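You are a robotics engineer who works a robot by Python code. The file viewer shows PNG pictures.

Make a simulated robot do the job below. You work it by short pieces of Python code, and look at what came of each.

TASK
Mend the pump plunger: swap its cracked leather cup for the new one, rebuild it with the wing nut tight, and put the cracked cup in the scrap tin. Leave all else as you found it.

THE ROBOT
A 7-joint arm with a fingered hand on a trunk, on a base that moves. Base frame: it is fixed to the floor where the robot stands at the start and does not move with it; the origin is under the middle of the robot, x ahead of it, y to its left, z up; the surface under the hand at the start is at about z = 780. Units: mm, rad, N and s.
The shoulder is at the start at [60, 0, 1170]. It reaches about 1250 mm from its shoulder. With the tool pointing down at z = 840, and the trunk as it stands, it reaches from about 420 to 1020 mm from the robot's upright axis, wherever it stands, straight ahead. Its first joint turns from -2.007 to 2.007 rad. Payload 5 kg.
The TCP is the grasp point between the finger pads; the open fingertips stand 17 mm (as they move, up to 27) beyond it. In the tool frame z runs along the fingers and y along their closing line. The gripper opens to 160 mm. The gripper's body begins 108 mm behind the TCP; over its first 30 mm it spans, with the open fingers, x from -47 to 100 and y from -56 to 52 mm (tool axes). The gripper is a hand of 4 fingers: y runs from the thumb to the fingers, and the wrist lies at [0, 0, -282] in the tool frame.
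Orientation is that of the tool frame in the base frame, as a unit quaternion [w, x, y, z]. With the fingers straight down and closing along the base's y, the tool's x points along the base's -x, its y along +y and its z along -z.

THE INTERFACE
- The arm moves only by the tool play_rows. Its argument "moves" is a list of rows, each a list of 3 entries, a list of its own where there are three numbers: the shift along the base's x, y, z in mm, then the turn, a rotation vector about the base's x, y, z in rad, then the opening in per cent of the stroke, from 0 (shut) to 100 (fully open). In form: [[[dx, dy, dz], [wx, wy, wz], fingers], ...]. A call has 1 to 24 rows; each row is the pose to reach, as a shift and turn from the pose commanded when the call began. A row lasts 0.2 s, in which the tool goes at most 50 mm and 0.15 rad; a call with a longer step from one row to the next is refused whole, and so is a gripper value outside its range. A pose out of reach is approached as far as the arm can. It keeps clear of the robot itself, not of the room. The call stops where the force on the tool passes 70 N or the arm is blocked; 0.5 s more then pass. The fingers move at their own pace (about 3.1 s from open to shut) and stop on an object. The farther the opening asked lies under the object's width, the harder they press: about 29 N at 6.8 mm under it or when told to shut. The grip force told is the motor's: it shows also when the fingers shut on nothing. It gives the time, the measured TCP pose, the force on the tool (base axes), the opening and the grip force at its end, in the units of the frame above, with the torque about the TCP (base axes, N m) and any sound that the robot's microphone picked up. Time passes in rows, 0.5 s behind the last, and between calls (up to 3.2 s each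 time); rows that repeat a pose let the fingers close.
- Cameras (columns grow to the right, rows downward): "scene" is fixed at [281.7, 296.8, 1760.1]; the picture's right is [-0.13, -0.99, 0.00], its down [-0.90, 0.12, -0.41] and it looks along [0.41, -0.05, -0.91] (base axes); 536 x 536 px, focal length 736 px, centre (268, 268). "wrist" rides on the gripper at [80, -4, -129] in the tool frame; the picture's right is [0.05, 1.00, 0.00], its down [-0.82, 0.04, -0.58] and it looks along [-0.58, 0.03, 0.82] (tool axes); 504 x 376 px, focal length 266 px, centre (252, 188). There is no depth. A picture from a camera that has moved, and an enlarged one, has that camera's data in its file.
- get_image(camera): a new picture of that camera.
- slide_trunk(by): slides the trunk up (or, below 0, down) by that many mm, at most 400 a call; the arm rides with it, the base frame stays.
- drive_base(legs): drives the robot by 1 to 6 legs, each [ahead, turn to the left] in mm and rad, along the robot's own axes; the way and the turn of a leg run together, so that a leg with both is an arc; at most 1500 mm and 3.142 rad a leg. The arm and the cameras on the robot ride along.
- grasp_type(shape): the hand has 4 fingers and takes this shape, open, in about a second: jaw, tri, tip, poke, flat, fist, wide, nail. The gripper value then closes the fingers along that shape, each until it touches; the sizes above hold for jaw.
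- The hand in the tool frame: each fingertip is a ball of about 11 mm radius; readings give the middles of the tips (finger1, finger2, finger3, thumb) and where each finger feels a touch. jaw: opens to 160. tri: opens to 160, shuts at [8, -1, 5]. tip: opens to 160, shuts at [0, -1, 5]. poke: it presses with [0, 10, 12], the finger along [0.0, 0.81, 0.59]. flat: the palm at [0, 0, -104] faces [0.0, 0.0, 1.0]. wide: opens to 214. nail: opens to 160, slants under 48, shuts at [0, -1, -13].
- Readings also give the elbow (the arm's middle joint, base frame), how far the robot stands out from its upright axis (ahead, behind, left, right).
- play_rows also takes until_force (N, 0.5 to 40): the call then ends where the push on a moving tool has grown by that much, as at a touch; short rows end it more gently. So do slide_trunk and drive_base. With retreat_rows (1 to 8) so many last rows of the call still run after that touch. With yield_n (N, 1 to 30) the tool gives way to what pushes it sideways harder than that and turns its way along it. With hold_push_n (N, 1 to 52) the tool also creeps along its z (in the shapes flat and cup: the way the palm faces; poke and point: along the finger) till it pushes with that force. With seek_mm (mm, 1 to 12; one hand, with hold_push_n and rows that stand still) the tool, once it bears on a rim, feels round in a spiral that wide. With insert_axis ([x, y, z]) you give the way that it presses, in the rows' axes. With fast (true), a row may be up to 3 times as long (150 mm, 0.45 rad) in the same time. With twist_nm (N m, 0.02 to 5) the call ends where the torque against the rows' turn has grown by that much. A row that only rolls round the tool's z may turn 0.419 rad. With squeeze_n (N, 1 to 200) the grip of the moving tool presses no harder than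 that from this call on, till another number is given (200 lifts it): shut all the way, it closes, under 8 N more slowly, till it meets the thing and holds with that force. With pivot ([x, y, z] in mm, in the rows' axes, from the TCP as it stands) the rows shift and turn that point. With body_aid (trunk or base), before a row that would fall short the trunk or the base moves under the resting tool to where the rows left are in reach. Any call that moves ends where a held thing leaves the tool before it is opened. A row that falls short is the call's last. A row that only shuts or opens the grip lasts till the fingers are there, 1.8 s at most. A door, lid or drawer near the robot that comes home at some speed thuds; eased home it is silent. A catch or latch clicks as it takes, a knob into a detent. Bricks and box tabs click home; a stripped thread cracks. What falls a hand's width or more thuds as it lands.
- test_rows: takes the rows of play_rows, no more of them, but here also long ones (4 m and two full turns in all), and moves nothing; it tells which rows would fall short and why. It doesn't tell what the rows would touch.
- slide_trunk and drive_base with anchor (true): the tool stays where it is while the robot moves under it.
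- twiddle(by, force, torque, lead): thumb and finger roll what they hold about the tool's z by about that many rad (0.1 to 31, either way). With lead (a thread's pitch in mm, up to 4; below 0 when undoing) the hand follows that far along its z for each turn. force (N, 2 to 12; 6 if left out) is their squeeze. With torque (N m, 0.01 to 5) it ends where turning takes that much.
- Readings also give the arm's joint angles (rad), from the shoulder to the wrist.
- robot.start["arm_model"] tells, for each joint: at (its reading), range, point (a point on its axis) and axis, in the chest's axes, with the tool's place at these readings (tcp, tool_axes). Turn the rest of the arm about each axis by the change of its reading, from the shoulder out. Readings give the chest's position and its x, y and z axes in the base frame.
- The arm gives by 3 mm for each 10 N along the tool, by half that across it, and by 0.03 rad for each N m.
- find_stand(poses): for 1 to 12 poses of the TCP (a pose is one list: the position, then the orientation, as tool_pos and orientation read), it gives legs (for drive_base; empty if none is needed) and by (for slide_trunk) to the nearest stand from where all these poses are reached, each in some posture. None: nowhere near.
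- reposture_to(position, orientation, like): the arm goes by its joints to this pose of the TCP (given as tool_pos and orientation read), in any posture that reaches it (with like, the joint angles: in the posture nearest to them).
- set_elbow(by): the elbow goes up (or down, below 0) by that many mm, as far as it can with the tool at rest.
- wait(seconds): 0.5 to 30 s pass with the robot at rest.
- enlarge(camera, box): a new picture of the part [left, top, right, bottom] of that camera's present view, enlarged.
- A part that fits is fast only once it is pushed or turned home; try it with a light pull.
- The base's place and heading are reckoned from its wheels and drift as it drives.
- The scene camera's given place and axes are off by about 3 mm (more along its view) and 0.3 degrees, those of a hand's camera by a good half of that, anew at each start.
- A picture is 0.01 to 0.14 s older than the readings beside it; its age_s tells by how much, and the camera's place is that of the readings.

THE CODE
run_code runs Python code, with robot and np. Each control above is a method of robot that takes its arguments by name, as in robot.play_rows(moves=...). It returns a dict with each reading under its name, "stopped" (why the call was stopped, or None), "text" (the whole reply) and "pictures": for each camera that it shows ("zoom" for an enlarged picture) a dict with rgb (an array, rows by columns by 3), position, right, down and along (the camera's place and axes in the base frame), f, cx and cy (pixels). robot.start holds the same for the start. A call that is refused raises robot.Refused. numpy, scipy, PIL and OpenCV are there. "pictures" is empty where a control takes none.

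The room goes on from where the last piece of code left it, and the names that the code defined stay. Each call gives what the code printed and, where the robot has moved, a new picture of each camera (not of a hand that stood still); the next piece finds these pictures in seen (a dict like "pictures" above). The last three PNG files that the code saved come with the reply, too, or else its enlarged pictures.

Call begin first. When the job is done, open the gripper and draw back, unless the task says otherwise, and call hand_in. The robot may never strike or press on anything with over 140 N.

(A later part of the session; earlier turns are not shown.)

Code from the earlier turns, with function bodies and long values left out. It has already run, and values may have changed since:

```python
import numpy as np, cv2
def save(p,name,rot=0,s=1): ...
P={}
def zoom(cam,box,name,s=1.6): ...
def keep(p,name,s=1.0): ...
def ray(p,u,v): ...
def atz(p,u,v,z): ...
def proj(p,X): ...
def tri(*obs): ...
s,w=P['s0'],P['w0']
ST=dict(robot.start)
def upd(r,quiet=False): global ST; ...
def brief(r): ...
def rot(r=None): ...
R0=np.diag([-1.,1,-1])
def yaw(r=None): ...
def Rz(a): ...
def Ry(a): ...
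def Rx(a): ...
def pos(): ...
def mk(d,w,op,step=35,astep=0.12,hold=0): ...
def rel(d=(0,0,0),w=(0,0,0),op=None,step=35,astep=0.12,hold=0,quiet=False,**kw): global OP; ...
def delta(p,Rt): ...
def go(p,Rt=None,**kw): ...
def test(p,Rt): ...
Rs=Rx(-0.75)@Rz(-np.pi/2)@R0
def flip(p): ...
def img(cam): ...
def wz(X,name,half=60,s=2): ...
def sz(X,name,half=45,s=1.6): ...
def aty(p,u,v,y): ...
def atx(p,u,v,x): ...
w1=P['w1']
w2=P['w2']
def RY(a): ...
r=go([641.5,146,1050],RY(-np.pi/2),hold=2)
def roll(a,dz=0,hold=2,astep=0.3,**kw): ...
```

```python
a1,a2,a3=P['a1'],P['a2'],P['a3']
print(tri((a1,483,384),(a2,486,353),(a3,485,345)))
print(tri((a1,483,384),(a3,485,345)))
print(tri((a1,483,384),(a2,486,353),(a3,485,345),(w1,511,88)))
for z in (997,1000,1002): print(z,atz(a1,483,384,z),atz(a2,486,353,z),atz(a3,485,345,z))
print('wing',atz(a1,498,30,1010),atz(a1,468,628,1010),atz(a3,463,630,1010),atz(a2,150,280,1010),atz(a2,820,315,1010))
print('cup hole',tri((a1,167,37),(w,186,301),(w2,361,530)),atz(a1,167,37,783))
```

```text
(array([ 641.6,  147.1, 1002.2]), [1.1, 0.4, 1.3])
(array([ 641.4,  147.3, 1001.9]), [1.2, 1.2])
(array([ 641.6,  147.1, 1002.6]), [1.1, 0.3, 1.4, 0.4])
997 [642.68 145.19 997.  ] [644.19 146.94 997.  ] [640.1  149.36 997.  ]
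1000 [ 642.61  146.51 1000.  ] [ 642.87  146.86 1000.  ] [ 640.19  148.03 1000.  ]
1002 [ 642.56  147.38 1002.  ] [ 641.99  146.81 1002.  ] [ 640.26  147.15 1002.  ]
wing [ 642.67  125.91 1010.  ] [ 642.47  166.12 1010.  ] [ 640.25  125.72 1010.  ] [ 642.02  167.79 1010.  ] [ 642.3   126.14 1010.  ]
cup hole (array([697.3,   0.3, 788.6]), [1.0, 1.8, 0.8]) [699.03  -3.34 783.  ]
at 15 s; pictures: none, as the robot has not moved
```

```python
ROD=np.array([641.5,147.1]);Z0=1002.0
roll(-np.pi)
go([*ROD,1020],RY(-np.pi/2),op=26,hold=3)
go([*ROD,997.5],RY(-np.pi/2),step=6,hold=2,until_force=4)
go([*ROD,997.5],RY(-np.pi/2),hold=2);print(ST['fingertips'])
wz([*ROD,995],'a1',80);sz([*ROD,990],'s1')
```

```text
t 17.7 pos [ 643.3  146.4 1051.3] yaw -1.568 z [0.001, 0.004, -1.0] F [-0.3, -0.5, 0.0] T [-0.01, -0.04, 0.02] w 55.2 g 0.0 j7 0.209 
    mean force [0.05, 0.2, 0.43]
    joints allow a turn about the tool's z of [3.665, -4.189]
t 18.9 pos [ 641.7  148.1 1021.3] yaw -1.568 z [-0.001, -0.004, -1.0] F [0.0, 0.4, 0.3] T [0.0, 0.01, -0.01] w 40.1 g 0.0 j7 0.22 
    mean force [0.14, 0.14, -0.57]
    joints allow a turn about the tool's z of [3.665, -4.189]
t 20.5 pos [640.9 144.8 995.5] yaw -1.576 z [0.0, 0.003, -1.0] F [0.2, -0.4, -0.5] T [-0.02, 0.0, 0.04] w 41.2 g 0.1 j7 0.202 
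    mean force [0.4, -0.08, 0.17]
    joints allow a turn about the tool's z of [3.665, -4.189]
t 21.3 pos [641.5 148.6 998.9] yaw -1.576 z [0.0, 0.003, -1.0] F [0.4, 0.0, 0.5] T [-0.01, 0.02, 0.0] w 41.2 g 0.1 j7 0.208 
    mean force [0.12, 0.02, 0.12]
    joints allow a turn about the tool's z of [3.665, -4.189]
[[29.8, 121.8, -11.9], [0.0, 30.9, 5.7], [-30.1, 122.5, -12.5], [0.0, -33.0, 4.5]]
at 21 s; pictures: scene, wrist, a1.png, s1.png
```

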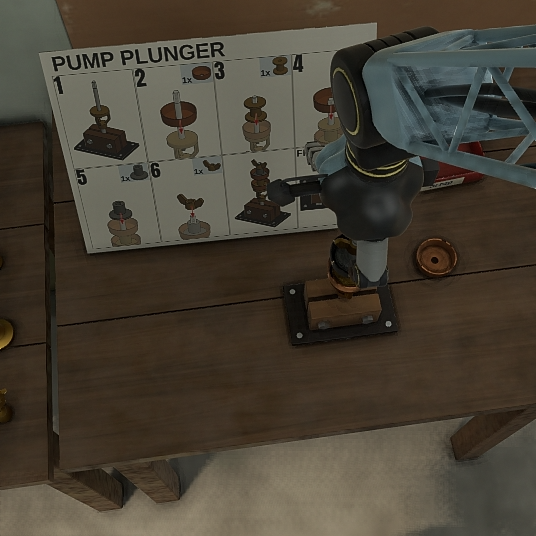

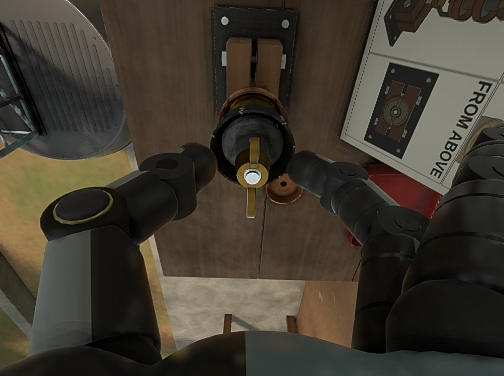

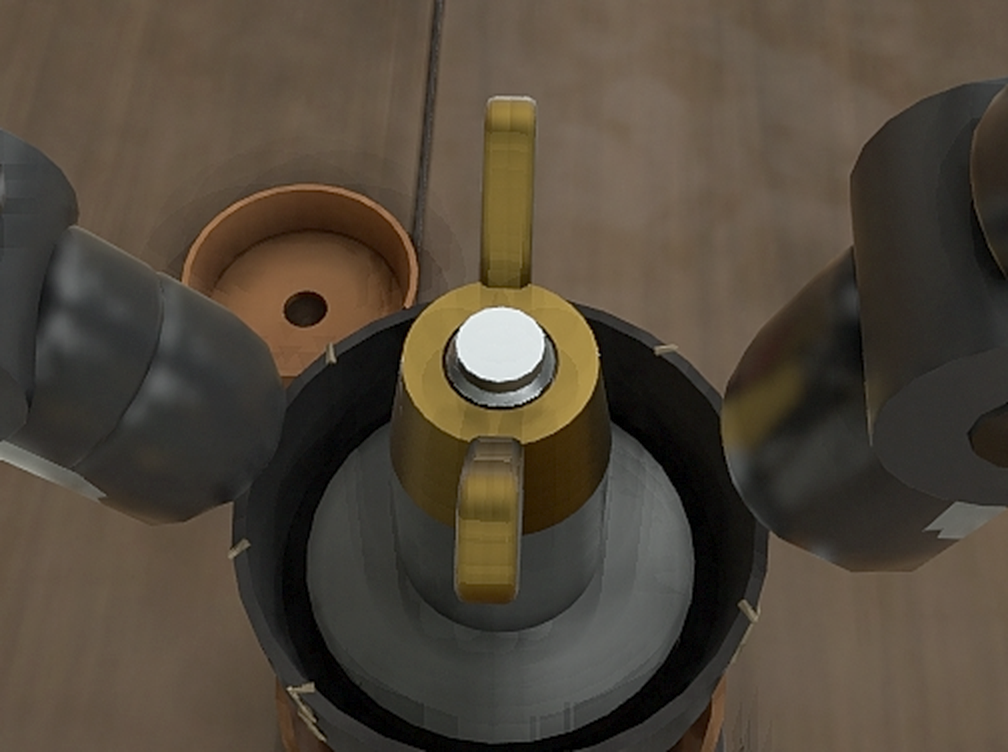

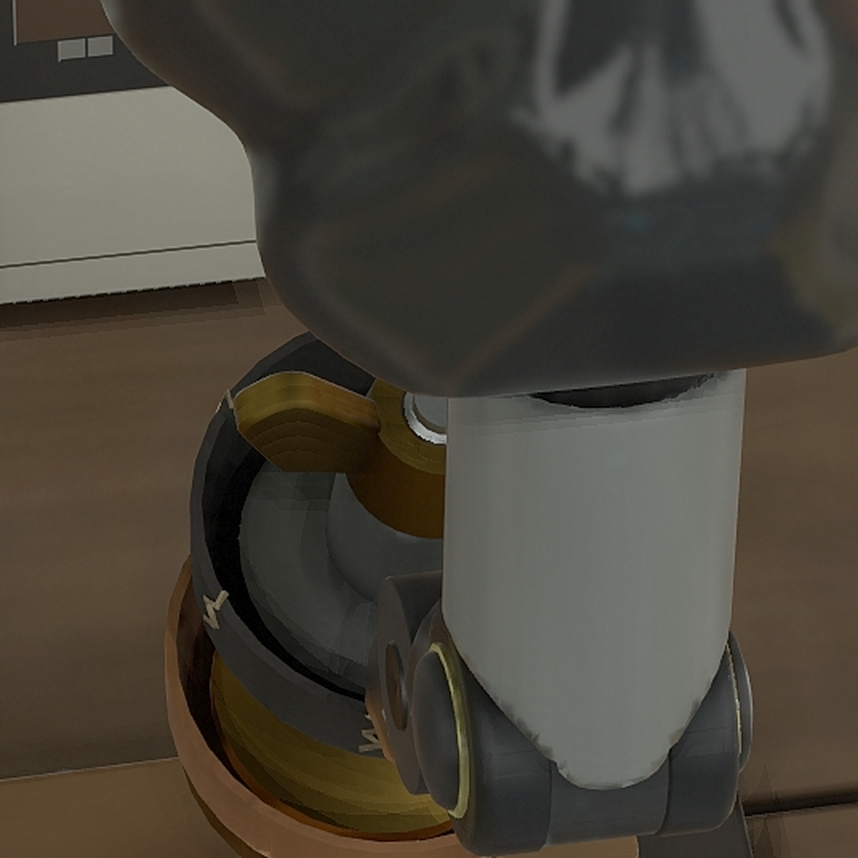

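```python
def tool(X): return rot().T@(np.array(X)-pos())
X=atz(P['a1'],501,344,1002);print(X,tool(X))
print('tips proj',[proj(P['a1'],pos()+rot()@np.array(f)) for f in (ST['fingertips'][1],ST['fingertips'][3])])
rel((0,-1,-1),hold=2)
r=rel(op=0,hold=4,squeeze_n=10);print(r['text'])
wz([*ROD,995],'a1',60)
```

```text
[ 641.57  148.12 1002.  ] [-0.47  0.07 -3.1 ]
tips proj [array([173.03, 384.33]), array([859.28, 410.  ])]
t 22.0 pos [642.5 147.9 998.1] yaw -1.576 z [0.0, 0.003, -1.0] F [-1.0, -1.6, 0.3] T [0.02, -0.01, 0.0] w 41.2 g 0.0 j7 0.206 
    mean force [0.48, -0.11, -0.21]
    joints allow a turn about the tool's z of [3.665, -4.189]
t 24.7 pos [642.7 147.8 998. ] yaw -1.576 z [0.0, 0.003, -1.0] F [1.1, 2.0, 0.4] T [0.01, -0.01, -0.01] w 15.8 g 10.4 j7 0.204 
    mean force [0.21, 0.54, 0.31]
    touch [None, [-1.6, 10.0, 6.8], None, [-2.0, -9.9, 4.2]]
    joints allow a turn about the tool's z of [3.665, -4.189]
clock: 24.7
tool_pos: [642.7, 147.8, 998.0]
orientation: [-0.001, 0.709, 0.705, 0.001]
force: [1.1, 2.0, 0.4]
mean force: [0.21, 0.54, 0.31]
ft_torque: [0.01, -0.01, -0.01]
width: 15.8
grip_force: 10.4
shape: tip
fingertips: [[30.3, 98.4, 3.2], [-0.2, 18.8, 6.1], [-29.6, 107.0, -0.9], [-0.9, -19.6, 3.4]]
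touch: [-, [-1.6, 10.0, 6.8], -, [-2.0, -9.9, 4.2]]
joint angles: [-0.305, 0.471, -0.072, 1.953, 0.052, 0.717, 0.204]
elbow: [314.4, 78.8, 1597.3]
joints allow a turn about the tool's z of: [3.665, -4.189]
trunk travel left (down, up): [-525.0, 465.0]
robot x, y, heading: [-0.8, -1.5, -0.001]
stands out: [764.0, 310.0, 350.0, 350.0]
chest position: [-0.2, -1.0, 1173.1]
chest axes: [[1.0, 0.0001, -0.0001], [-0.0001, 1.0, -0.0003], [0.0001, 0.0003, 1.0]]
at 25 s; pictures: scene, wrist, a1.png
```

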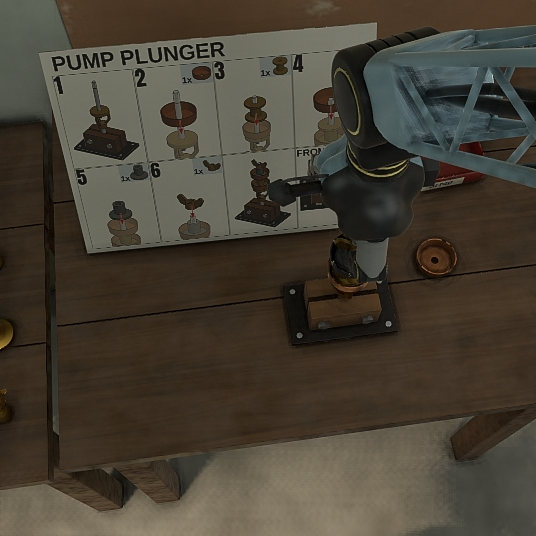

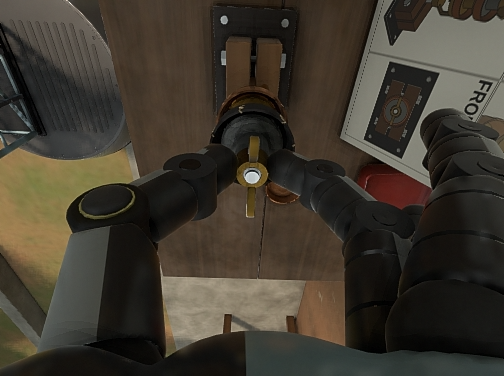

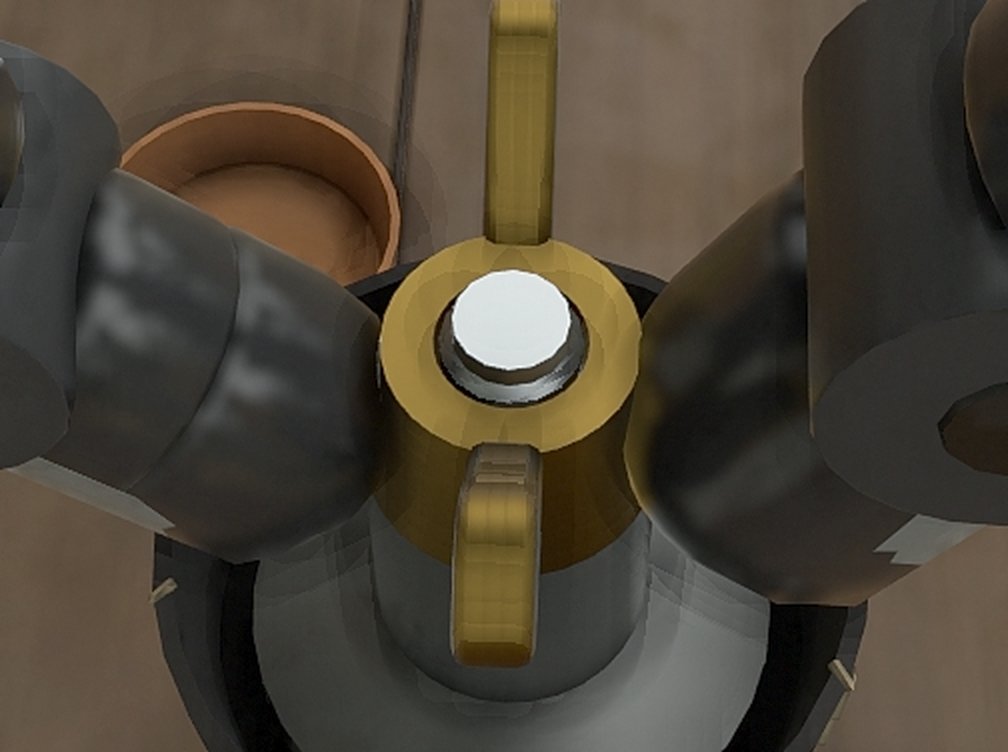

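```python
def brief(r):
    Rm=rot(r); zt=Rm[:,2]
    print('pos',np.array(r['tool_pos']),'yaw %.3f'%yaw(r),'z',np.round(zt[:2],3).tolist(),'F',r.get('mean force',r['force']),'T',r['ft_torque'],'w',r['width'],'g',r['grip_force'],'j7',r['joint angles'][6],'STOP:'+str(r['stopped']) if r['stopped'] else '')
    for k in r:
        if k not in robot.start and k not in('pictures','mean force',"joints allow a turn about the tool's z of"): print('   ',k,r[k])
rel(op=0,hold=3,squeeze_n=25)
for i in range(3):
    roll(0.15,astep=0.05,twist_nm=1.0)
wz([*ROD,995],'a1',60)
```

```text
pos [642.5 148.2 997.8] yaw -1.576 z [0.0, 0.003] F [0.41, 2.93, 0.35] T [0.01, -0.03, -0.01] w 15.4 g 25.3 j7 0.204 
    touch [None, [-2.5, 9.8, 7.6], None, [-2.3, -9.5, 4.8]]
pos [ 638.5  160.6 1000.4] yaw -1.415 z [-0.007, 0.016] F [-6.32, 33.28, 5.86] T [0.4, 0.06, 0.08] w 9.3 g 24.9 j7 0.068 
    touch [None, [-2.6, 1.8, 8.7], None, [0.9, -2.2, 0.2]]
pos [ 638.   160.3 1000.4] yaw -1.270 z [0.001, 0.012] F [-8.71, 30.58, 7.29] T [0.29, 0.16, -0.02] w 8.9 g 24.6 j7 -0.049 
    touch [None, [-1.9, 0.8, 7.3], None, [-0.5, -3.1, 0.0]]
pos [ 637.8  161.8 1001.2] yaw -1.184 z [-0.005, 0.011] F [-2.5, 6.5, -1.5] T [0.1, -0.04, -0.01] w 6.5 g 24.5 j7 -0.115 STOP:stopped in row 4: the force on the tool passed its limit at 85 N (the readings are from after the stop); the commanded pose is now the measured one
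    touch [None, [-1.3, 1.3, 5.2], None, [-0.7, -3.2, 1.0]]
    stops so far 1, the hardest at 85 N
    stopped in row 4 the force on the tool passed its limit at 85 N (the readings are from after the stop); the commanded pose is now the measured one
at 29 s; hardest force stop 85 N; pictures: scene, wrist, a1.png
```

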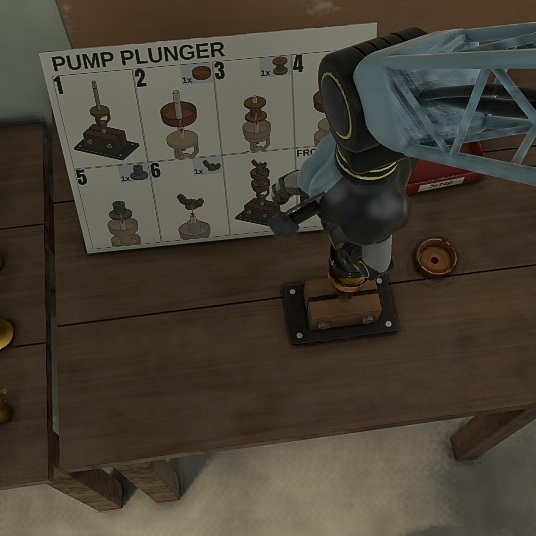

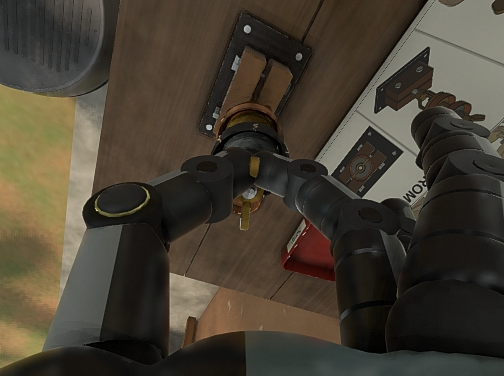

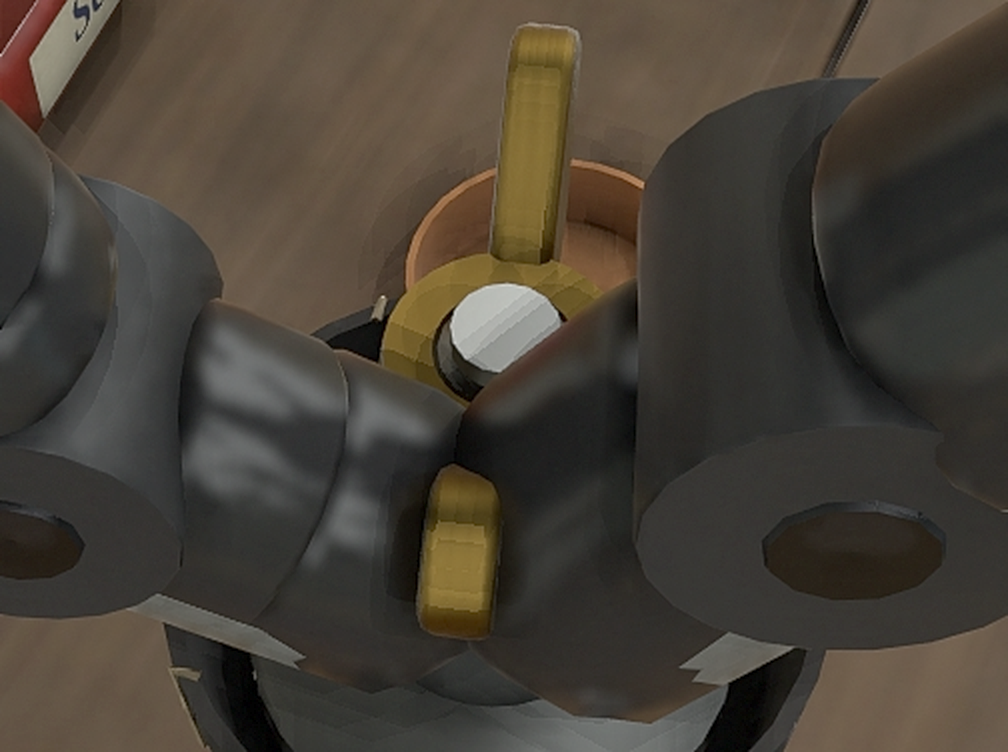

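```python
rel(op=26,hold=4,squeeze_n=8)
go([*ROD,1025],RY(-np.pi/2+0.4),hold=3,step=10)
wz([*ROD,1000],'a1',60);sz([*ROD,990],'s1')
```

```text
pos [ 637.3  158.9 1003. ] yaw -1.184 z [-0.004, 0.008] F [-0.06, 1.03, -0.62] T [-0.04, -0.01, -0.01] w 41.0 g 0.1 j7 -0.115 
    stops so far 1, the hardest at 85 N
pos [ 642.8  146.4 1023.6] yaw -1.169 z [0.003, 0.001] F [0.01, 0.06, 0.11] T [0.03, 0.0, 0.01] w 41.0 g 0.0 j7 -0.141 
    stops so far 1, the hardest at 85 N
at 34 s; pictures: scene, wrist, a1.png, s1.png
```

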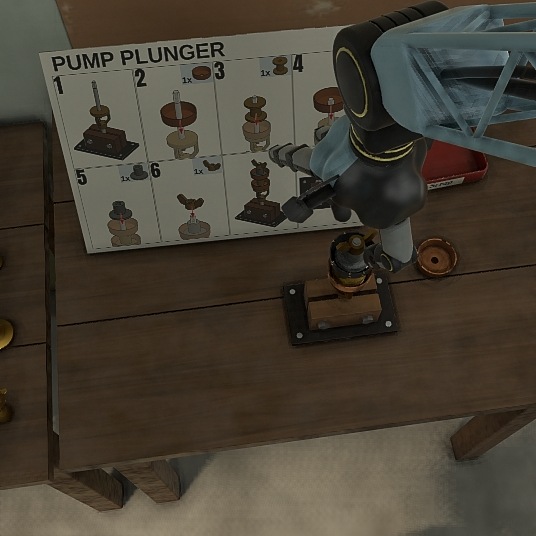

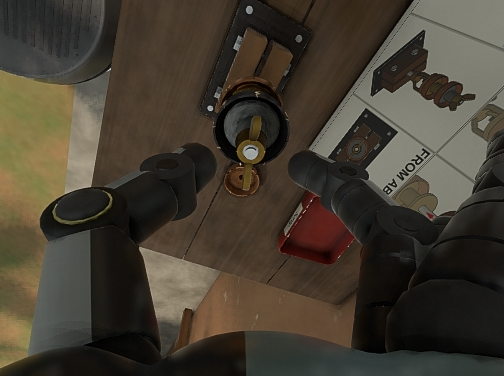

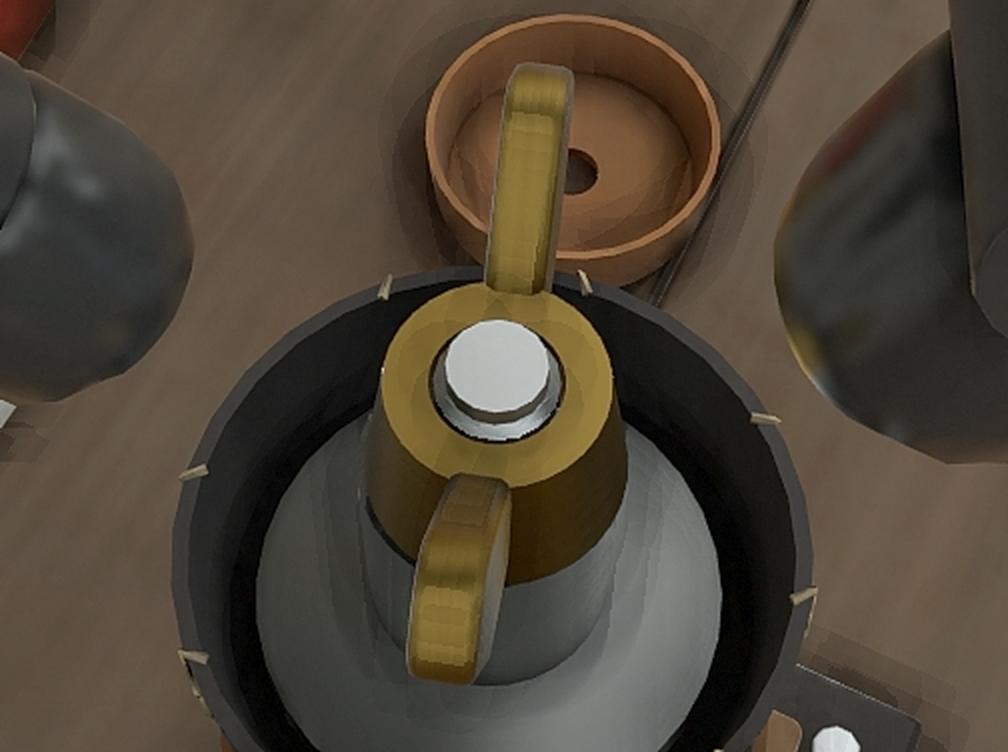

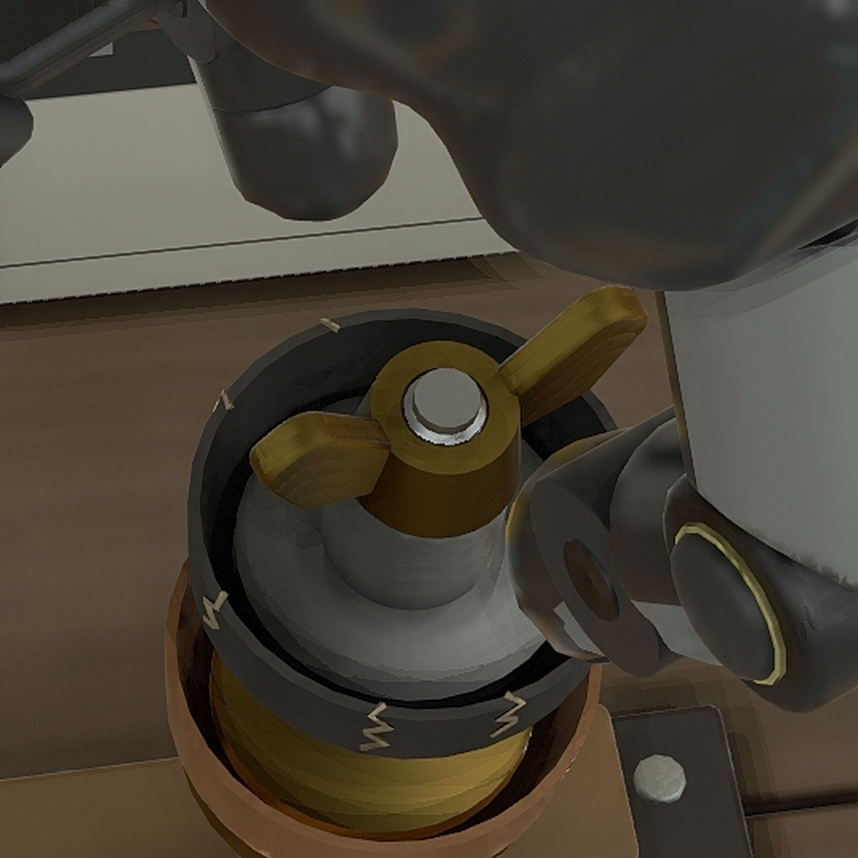

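```python
def brief(r):
    Rm=rot(r); zt=Rm[:,2]
    print('pos',np.array(r['tool_pos']),'yaw %.3f'%yaw(r),'z',np.round(zt[:2],3).tolist(),'F',r.get('mean force',r['force']),'T',r['ft_torque'],'w',r['width'],'g',r['grip_force'],'j7',r['joint angles'][6],'STOP:'+str(r['stopped']) if r['stopped'] else '')
    for k in r:
        if k not in robot.start and k not in('pictures','mean force',"joints allow a turn about the tool's z of",'stops so far'): print('   ',k,r[k])
def wingang(p,uv1,uv2,z):
    A=atz(p,*uv1,z);B=atz(p,*uv2,z);d=B-A
    return (np.arctan2(-d[0],d[1])+np.pi/2)%np.pi-np.pi/2,(A+B)/2
phi,c=wingang(P['a1'],(540,88),(445,610),1010);print(phi,c,atz(P['a1'],497,367,1002))
def settle(p,Rt=None,tol=0.7,n=4,gain=0.7,**kw):
    for i in range(n):
        d,w=delta(p,Rt)
        if np.abs(d).max()<tol and np.linalg.norm(w)<0.01: break
        rel(d*gain,w*gain,hold=2,quiet=True,**kw)
    brief(ST)
go([*ROD,1035],None,op=17,hold=2)
roll(-np.pi+0.4)
settle([*ROD,1035]);print(ST['fingertips'])
rel((0,0,-28),step=5,hold=2,until_force=4)
settle([*ROD,1007])
wz([*ROD,1000],'a1',60)
```

```text
0.29481996677968514 [ 641.61  148.78 1010.  ] [ 642.03  147.72 1002.  ]
pos [ 642.   148.9 1035.7] yaw -1.169 z [0.003, 0.001] F [0.05, 0.14, 0.13] T [0.0, 0.0, -0.01] w 30.0 g 0.0 j7 -0.138 
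pos [ 641.3  146.8 1036.4] yaw 2.371 z [-0.005, -0.002] F [-0.22, -0.31, 0.23] T [0.01, -0.02, 0.03] w 27.5 g 0.0 j7 2.281 
pos [ 641.4  146.8 1035.5] yaw 2.373 z [-0.003, -0.001] F [0.21, -0.03, -0.25] T [-0.01, 0.01, 0.02] w 27.5 g 0.0 j7 2.276 
[[29.6, 124.6, -14.5], [0.1, 24.1, 5.7], [-30.6, 125.5, -14.9], [0.5, -26.2, 4.0]]
pos [ 642.6  146.5 1007.6] yaw 2.373 z [-0.003, -0.001] F [-0.38, -0.11, 0.08] T [0.01, -0.03, -0.03] w 27.5 g 0.1 j7 2.251 
pos [ 641.4  146.6 1006.7] yaw 2.373 z [-0.003, -0.001] F [0.44, 0.44, -0.17] T [-0.01, -0.04, 0.02] w 27.5 g 0.0 j7 2.253
at 43 s; pictures: scene, wrist, a1.png
```

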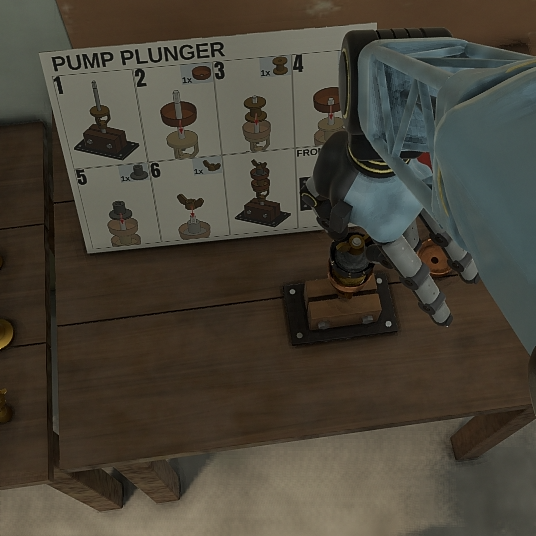

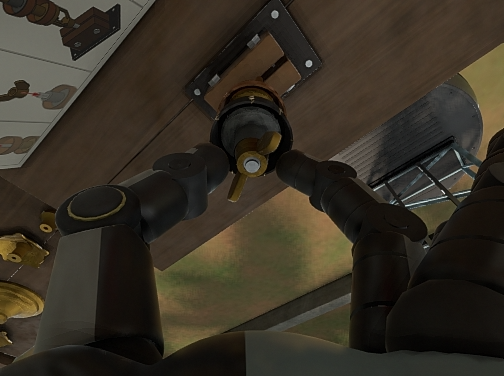

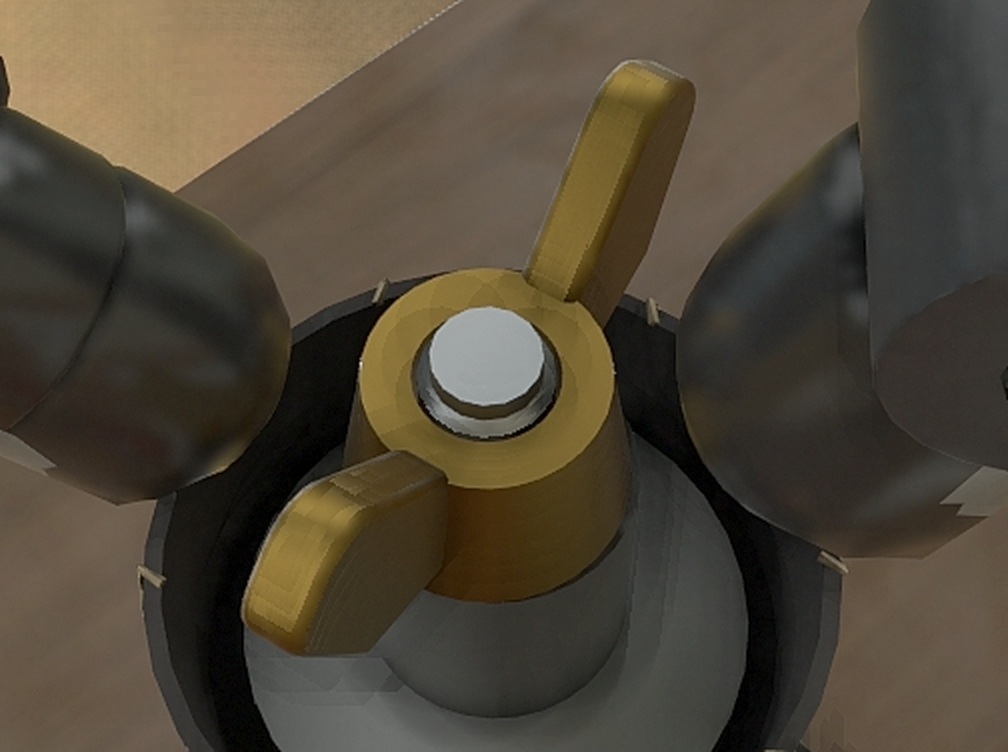

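```python
roll(0.6,astep=0.1,twist_nm=0.5,until_force=12)
if not ST['stopped']: roll(0.5,astep=0.1,twist_nm=0.5,until_force=12)
wz([*ROD,1000],'a1',60)
```

```text
pos [ 641.9  146.9 1007.1] yaw 2.969 z [-0.002, -0.002] F [2.35, 0.05, 0.59] T [-0.02, -0.03, -0.06] w 27.6 g 0.0 j7 1.747 
    touch [None, None, None, [-9.2, -20.5, 4.2]]
pos [ 640.2  146.9 1006.6] yaw -2.808 z [0.001, -0.004] F [1.09, 1.26, 0.09] T [-0.02, 0.0, -0.04] w 28.0 g 0.0 j7 1.321 
    touch [None, None, None, [-10.0, -20.1, 4.0]]
at 47 s; pictures: scene, wrist, a1.png
```

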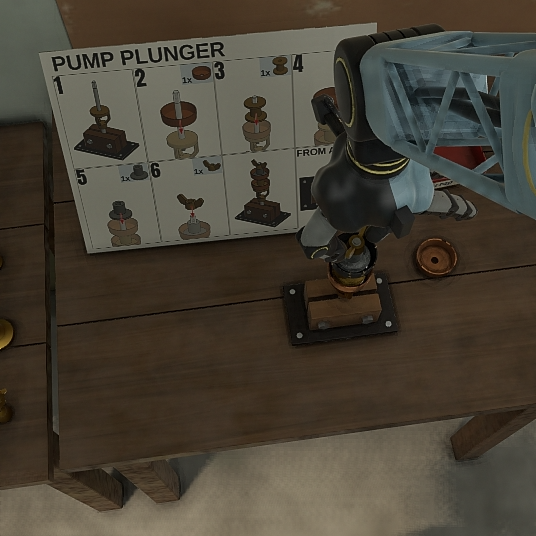

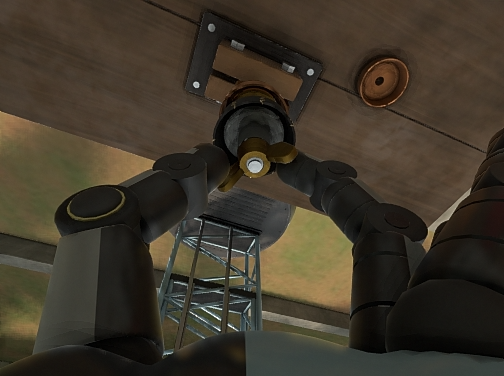

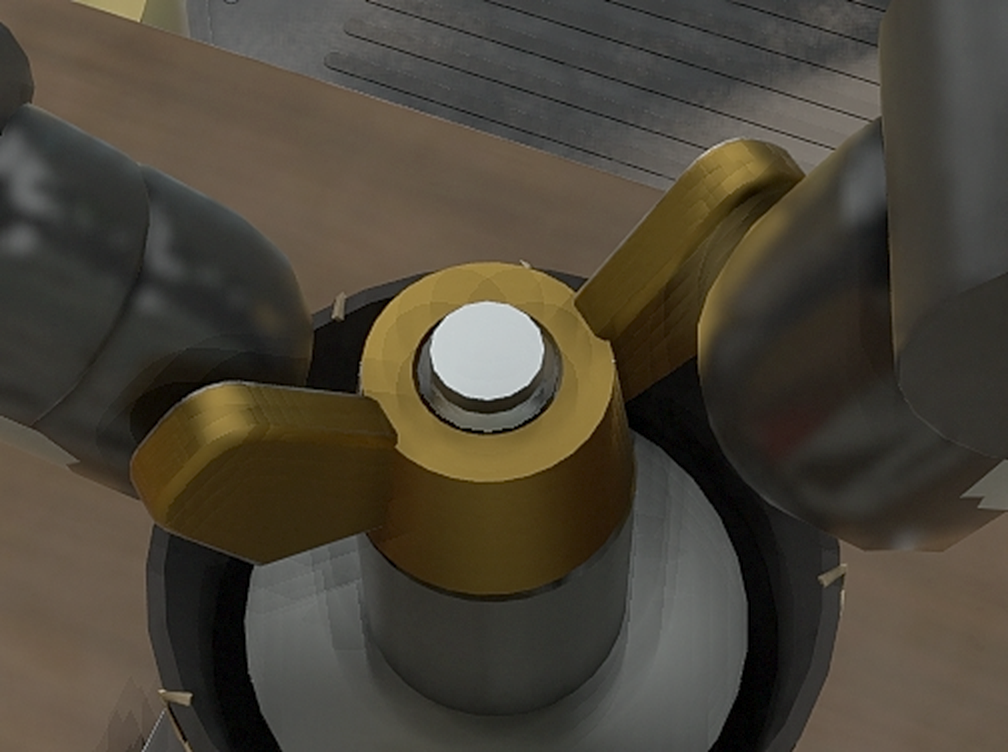

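```python
for i in range(4):
    roll(1.12,astep=0.16,twist_nm=0.5,until_force=12)
    if ST['stopped']: break
wz([*ROD,1000],'a2',60)
```

```text
pos [ 640.9  146.6 1007.5] yaw -1.692 z [-0.0, -0.003] F [0.08, -0.96, 0.04] T [0.02, 0.01, 0.0] w 27.1 g 0.1 j7 0.354 
    touch [None, [7.5, 20.4, 6.2], None, [-9.2, -19.4, 3.8]]
pos [ 641.2  147.1 1007.2] yaw -0.571 z [0.001, 0.004] F [1.43, -0.06, 0.24] T [0.02, 0.01, -0.03] w 26.2 g 0.1 j7 -0.618 
    touch [None, [7.6, 18.6, 6.0], None, None]
pos [ 640.7  147.  1007.3] yaw 0.551 z [0.0, 0.0] F [-0.41, -0.85, 0.41] T [-0.01, 0.01, -0.03] w 28.2 g 0.0 j7 -1.573 
    touch [None, [7.5, 19.4, 6.0], None, [-9.9, -20.9, 4.6]]
pos [ 641.3  146.2 1007.3] yaw 1.668 z [-0.001, -0.001] F [1.2, -1.01, 0.37] T [-0.01, -0.03, -0.04] w 28.1 g 0.1 j7 -2.52 
    touch [None, None, None, [-9.0, -19.7, 4.6]]
at 56 s; pictures: scene, wrist, a2.png
```

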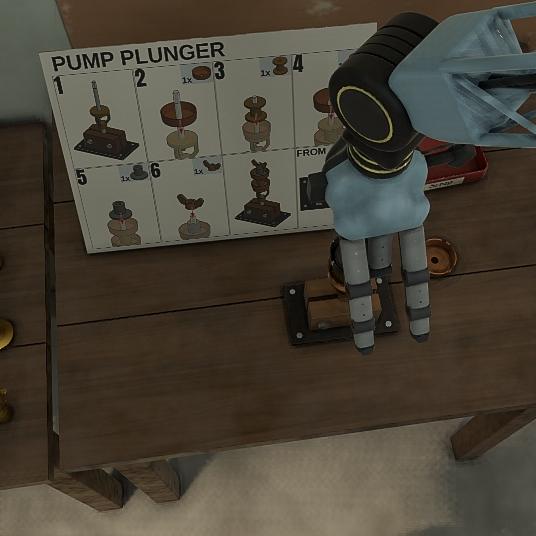

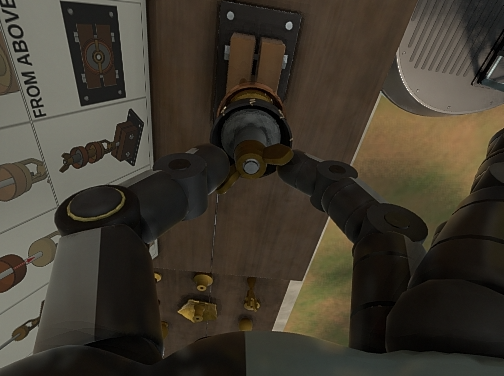

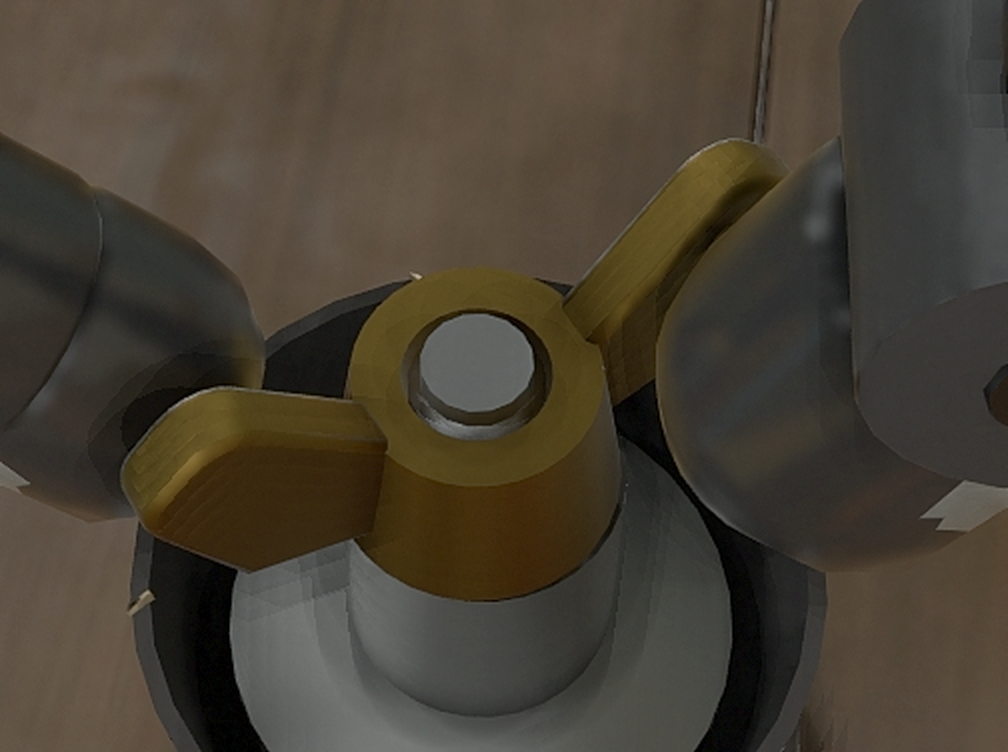

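```python
phi,c=wingang(P['a2'],(735,155),(205,410),1012);print(phi,c, 'lead',(yaw()+np.pi/2-phi)%np.pi)
TURN=phi+2*np.pi if phi<0 else phi+np.pi
print('turned',TURN)
PSI=1.668   # unwrapped hand yaw
def nz(): return TURN/(2*np.pi)*1.5
def chk():
    if ST['stopped']: brief(ST); raise RuntimeError(ST['stopped'])
def stroke(back=np.pi,fwd=np.pi,sgn=1,tw=0.4):
    global TURN,PSI
    roll(-sgn*0.35,astep=0.18,hold=1,quiet=True,until_force=10);chk()
    rel((0,0,28),step=14,hold=1,quiet=True,until_force=10);chk()
    roll(-sgn*back,astep=0.35,hold=2,quiet=True);chk()
    PSI+=-sgn*(0.35+back)
    d,w=delta([*ROD,1007+nz()+28],RY(PSI));rel(d*0.7,w*0.7,hold=2,quiet=True)
    rel((0,0,1007+nz()+sgn*0.4-pos()[2]),step=6,hold=2,until_force=4,quiet=True);chk()
    p0=pos()
    roll(sgn*(fwd+0.35),astep=0.18,hold=2,twist_nm=tw,until_force=10);chk()
    PSI+=sgn*(fwd+0.35);TURN+=sgn*fwd
stroke(back=np.pi,fwd=np.pi-1.0)
for i in range(3): stroke()
print(TURN/2/np.pi,nz(),PSI)
wz([*ROD,1000],'a2',60);sz([*ROD,990],'s1')
```

```text
-0.901172666042843 [ 639.92  147.42 1012.  ] lead 0.9987586958774823
turned 5.382012641136743
pos [ 641.   147.1 1009. ] yaw 0.671 z [0.001, 0.004] F [-0.4, -1.06, 0.15] T [-0.03, -0.03, -0.02] w 27.5 g 0.0 j7 -1.658 
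    touch [None, None, None, [-9.8, -19.8, 4.4]]
pos [ 641.1  146.8 1009.8] yaw 0.677 z [-0.001, -0.003] F [-0.05, -0.27, 0.54] T [0.01, -0.02, -0.08] w 26.6 g 0.0 j7 -1.628 
    touch [None, [7.9, 18.4, 5.8], None, [-10.2, -20.5, 3.9]]
pos [ 640.9  146.4 1010.3] yaw 0.668 z [0.001, -0.004] F [-0.3, -0.54, -0.22] T [0.01, 0.01, -0.01] w 25.8 g 0.5 j7 -1.578 
    touch [None, [8.0, 17.5, 5.9], None, [-10.2, -18.5, 4.7]]
pos [ 641.4  147.8 1011.8] yaw 0.671 z [0.003, -0.001] F [0.19, -0.13, 0.48] T [0.0, 0.0, -0.05] w 27.3 g 0.1 j7 -1.545 
    touch [None, [8.0, 19.1, 5.9], None, [-9.3, -21.0, 3.5]]
2.6974189725280846 4.046128458792127 0.6679999999999997
at 103 s; pictures: scene, wrist, a2.png, s1.png
```

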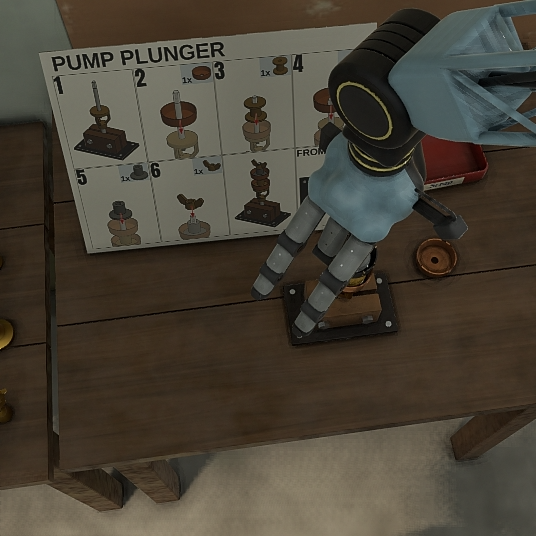

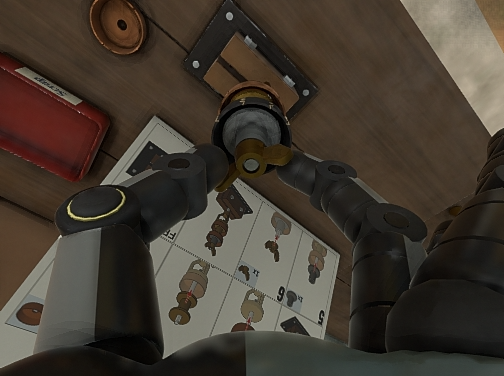

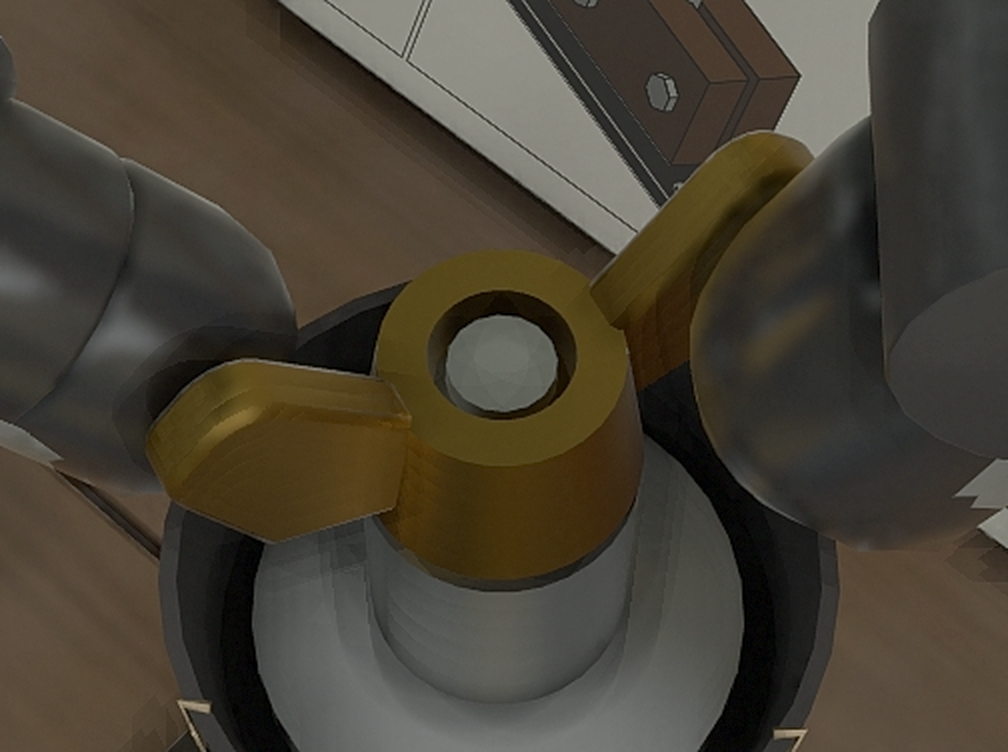

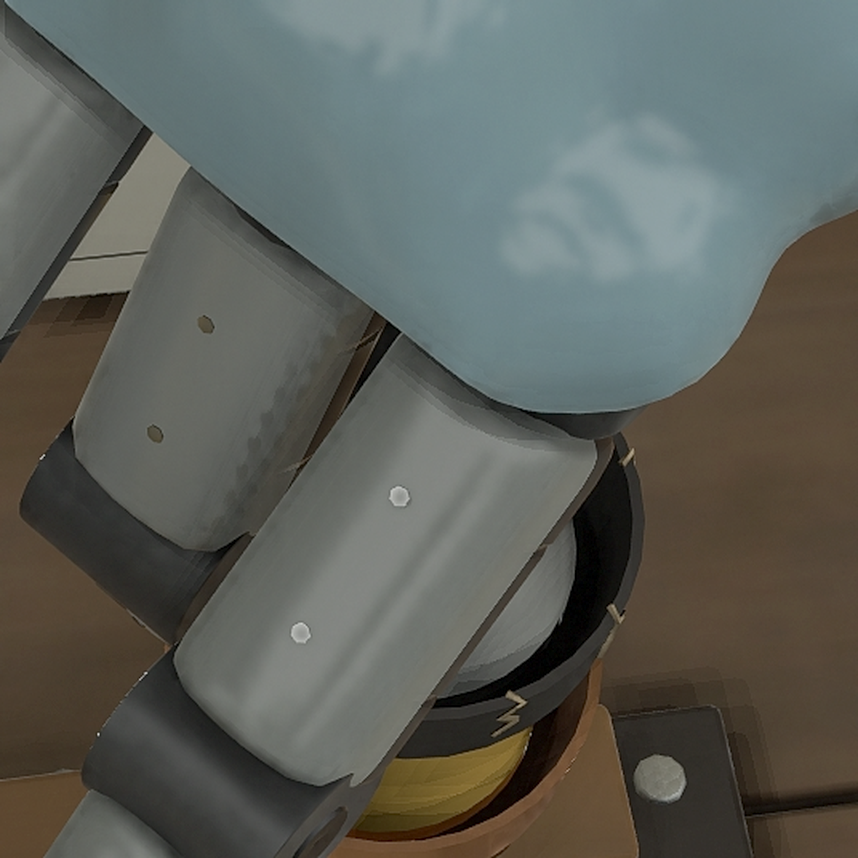

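```python
roll(-0.35,astep=0.18,hold=1,quiet=True,until_force=10)
rel((0,0,40),step=14,hold=1,quiet=True,until_force=10)
def side(name='w1',X=None,half=62):
    go([641,240,1060],Rs,hold=1,quiet=True)
    go([641,240,1000],Rs,hold=3,quiet=True)
    return wz(X if X is not None else [*ROD,985],name,half)
def unside(z=1050,psi=-np.pi/2):
    go([641,240,1065],Rs,hold=1,quiet=True)
    go([*ROD,z+10],RY(psi),hold=2,quiet=True)
    settle([*ROD,z],RY(psi))
side('w3')
```

```text
at 111 s; pictures: scene, wrist, w3.png
```

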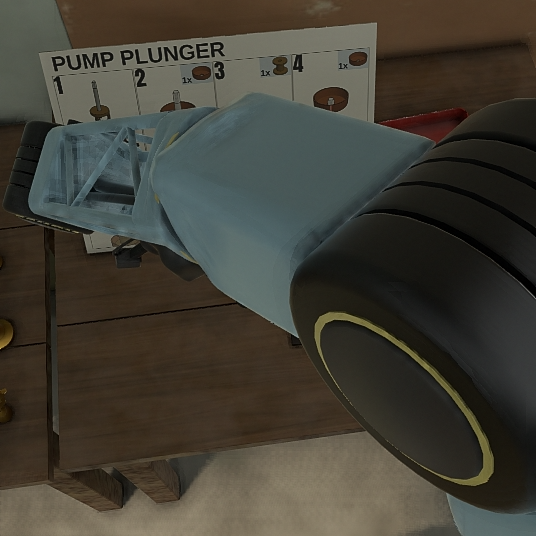

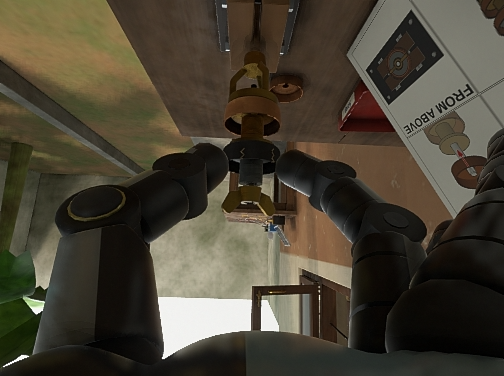

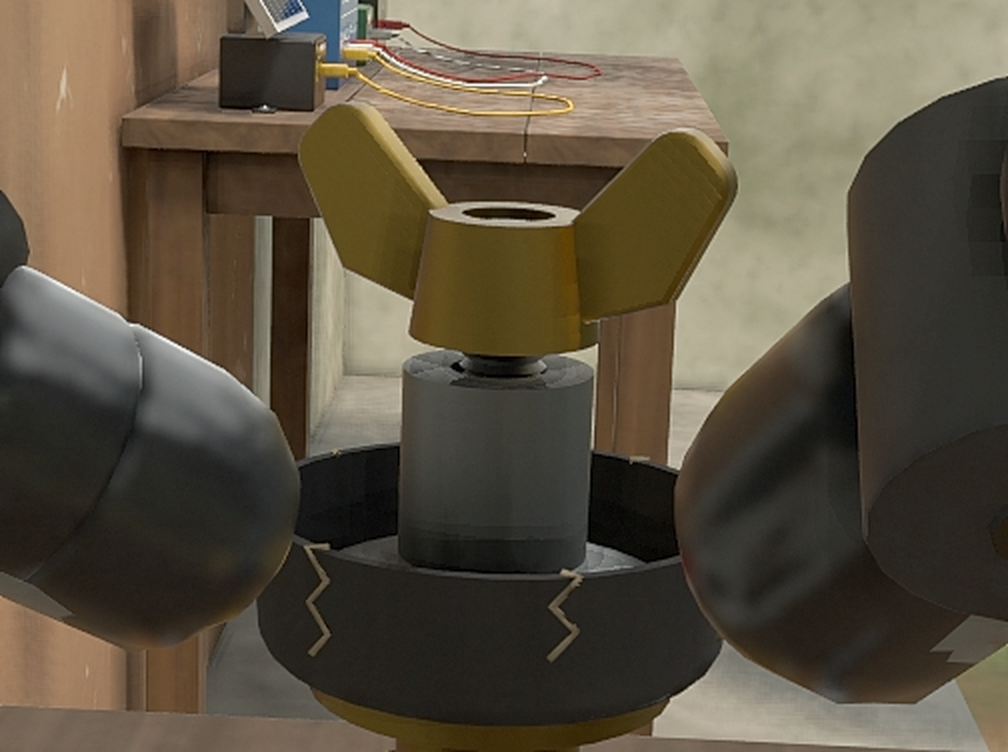

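```python
unside(1045,-np.pi/2)
def engage(psi,fwd,sgn=1,tw=0.4):
    global PSI,TURN
    cur=yaw(); cur=cur if cur<2.0 else cur-2*np.pi
    roll(psi-cur,astep=0.35,hold=2,quiet=True);PSI=psi
    settle([*ROD,1007+nz()+28],RY(PSI))
    rel((0,0,1007+nz()+sgn*0.4-pos()[2]),step=6,hold=2,until_force=4,quiet=True);chk()
    roll(sgn*(fwd+0.35),astep=0.18,hold=2,twist_nm=tw,until_force=10);chk()
    PSI+=sgn*(fwd+0.35);TURN+=sgn*fwd
engage(0.668-0.35-np.pi,np.pi)
for i in range(4): stroke()
print(TURN/2/np.pi,nz(),PSI)
wz([*ROD,1003],'a2',60)
```

```text
pos [ 642.   148.  1044.8] yaw -1.571 z [0.001, -0.001] F [0.3, -0.13, -0.15] T [0.01, -0.02, 0.03] w 26.8 g 0.0 j7 0.401 
pos [ 641.2  147.5 1038.9] yaw -2.818 z [0.0, -0.002] F [0.02, 0.04, -0.05] T [0.05, 0.0, 0.01] w 26.8 g 0.0 j7 1.506 
pos [ 640.6  146.3 1012.4] yaw 0.671 z [0.003, -0.003] F [-0.32, -0.06, 0.49] T [0.0, 0.0, -0.05] w 27.0 g 0.0 j7 -1.471 
    touch [None, [8.6, 19.2, 6.3], None, [-9.7, -21.1, 3.4]]
pos [ 642.3  147.3 1012. ] yaw 0.666 z [0.001, 0.004] F [-0.49, -0.07, 0.32] T [0.02, 0.02, -0.1] w 27.7 g 0.0 j7 -1.436 
    touch [None, None, None, [-10.4, -19.4, 3.6]]
pos [ 641.1  145.6 1014. ] yaw 0.668 z [-0.001, 0.002] F [0.33, 0.11, -0.07] T [0.03, 0.0, 0.0] w 27.3 g 0.0 j7 -1.41 
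pos [ 641.6  147.1 1014. ] yaw 0.674 z [-0.004, -0.001] F [0.01, -0.45, 0.15] T [0.05, -0.01, 0.0] w 27.3 g 0.0 j7 -1.386 
pos [ 641.6  147.5 1014.8] yaw 0.675 z [-0.003, 0.001] F [-0.36, -0.1, 0.29] T [0.02, 0.01, 0.03] w 27.3 g 0.1 j7 -1.365 
5.197418972528085 7.796128458792127 0.6680000000000001
at 175 s; pictures: scene, wrist, a2.png
```

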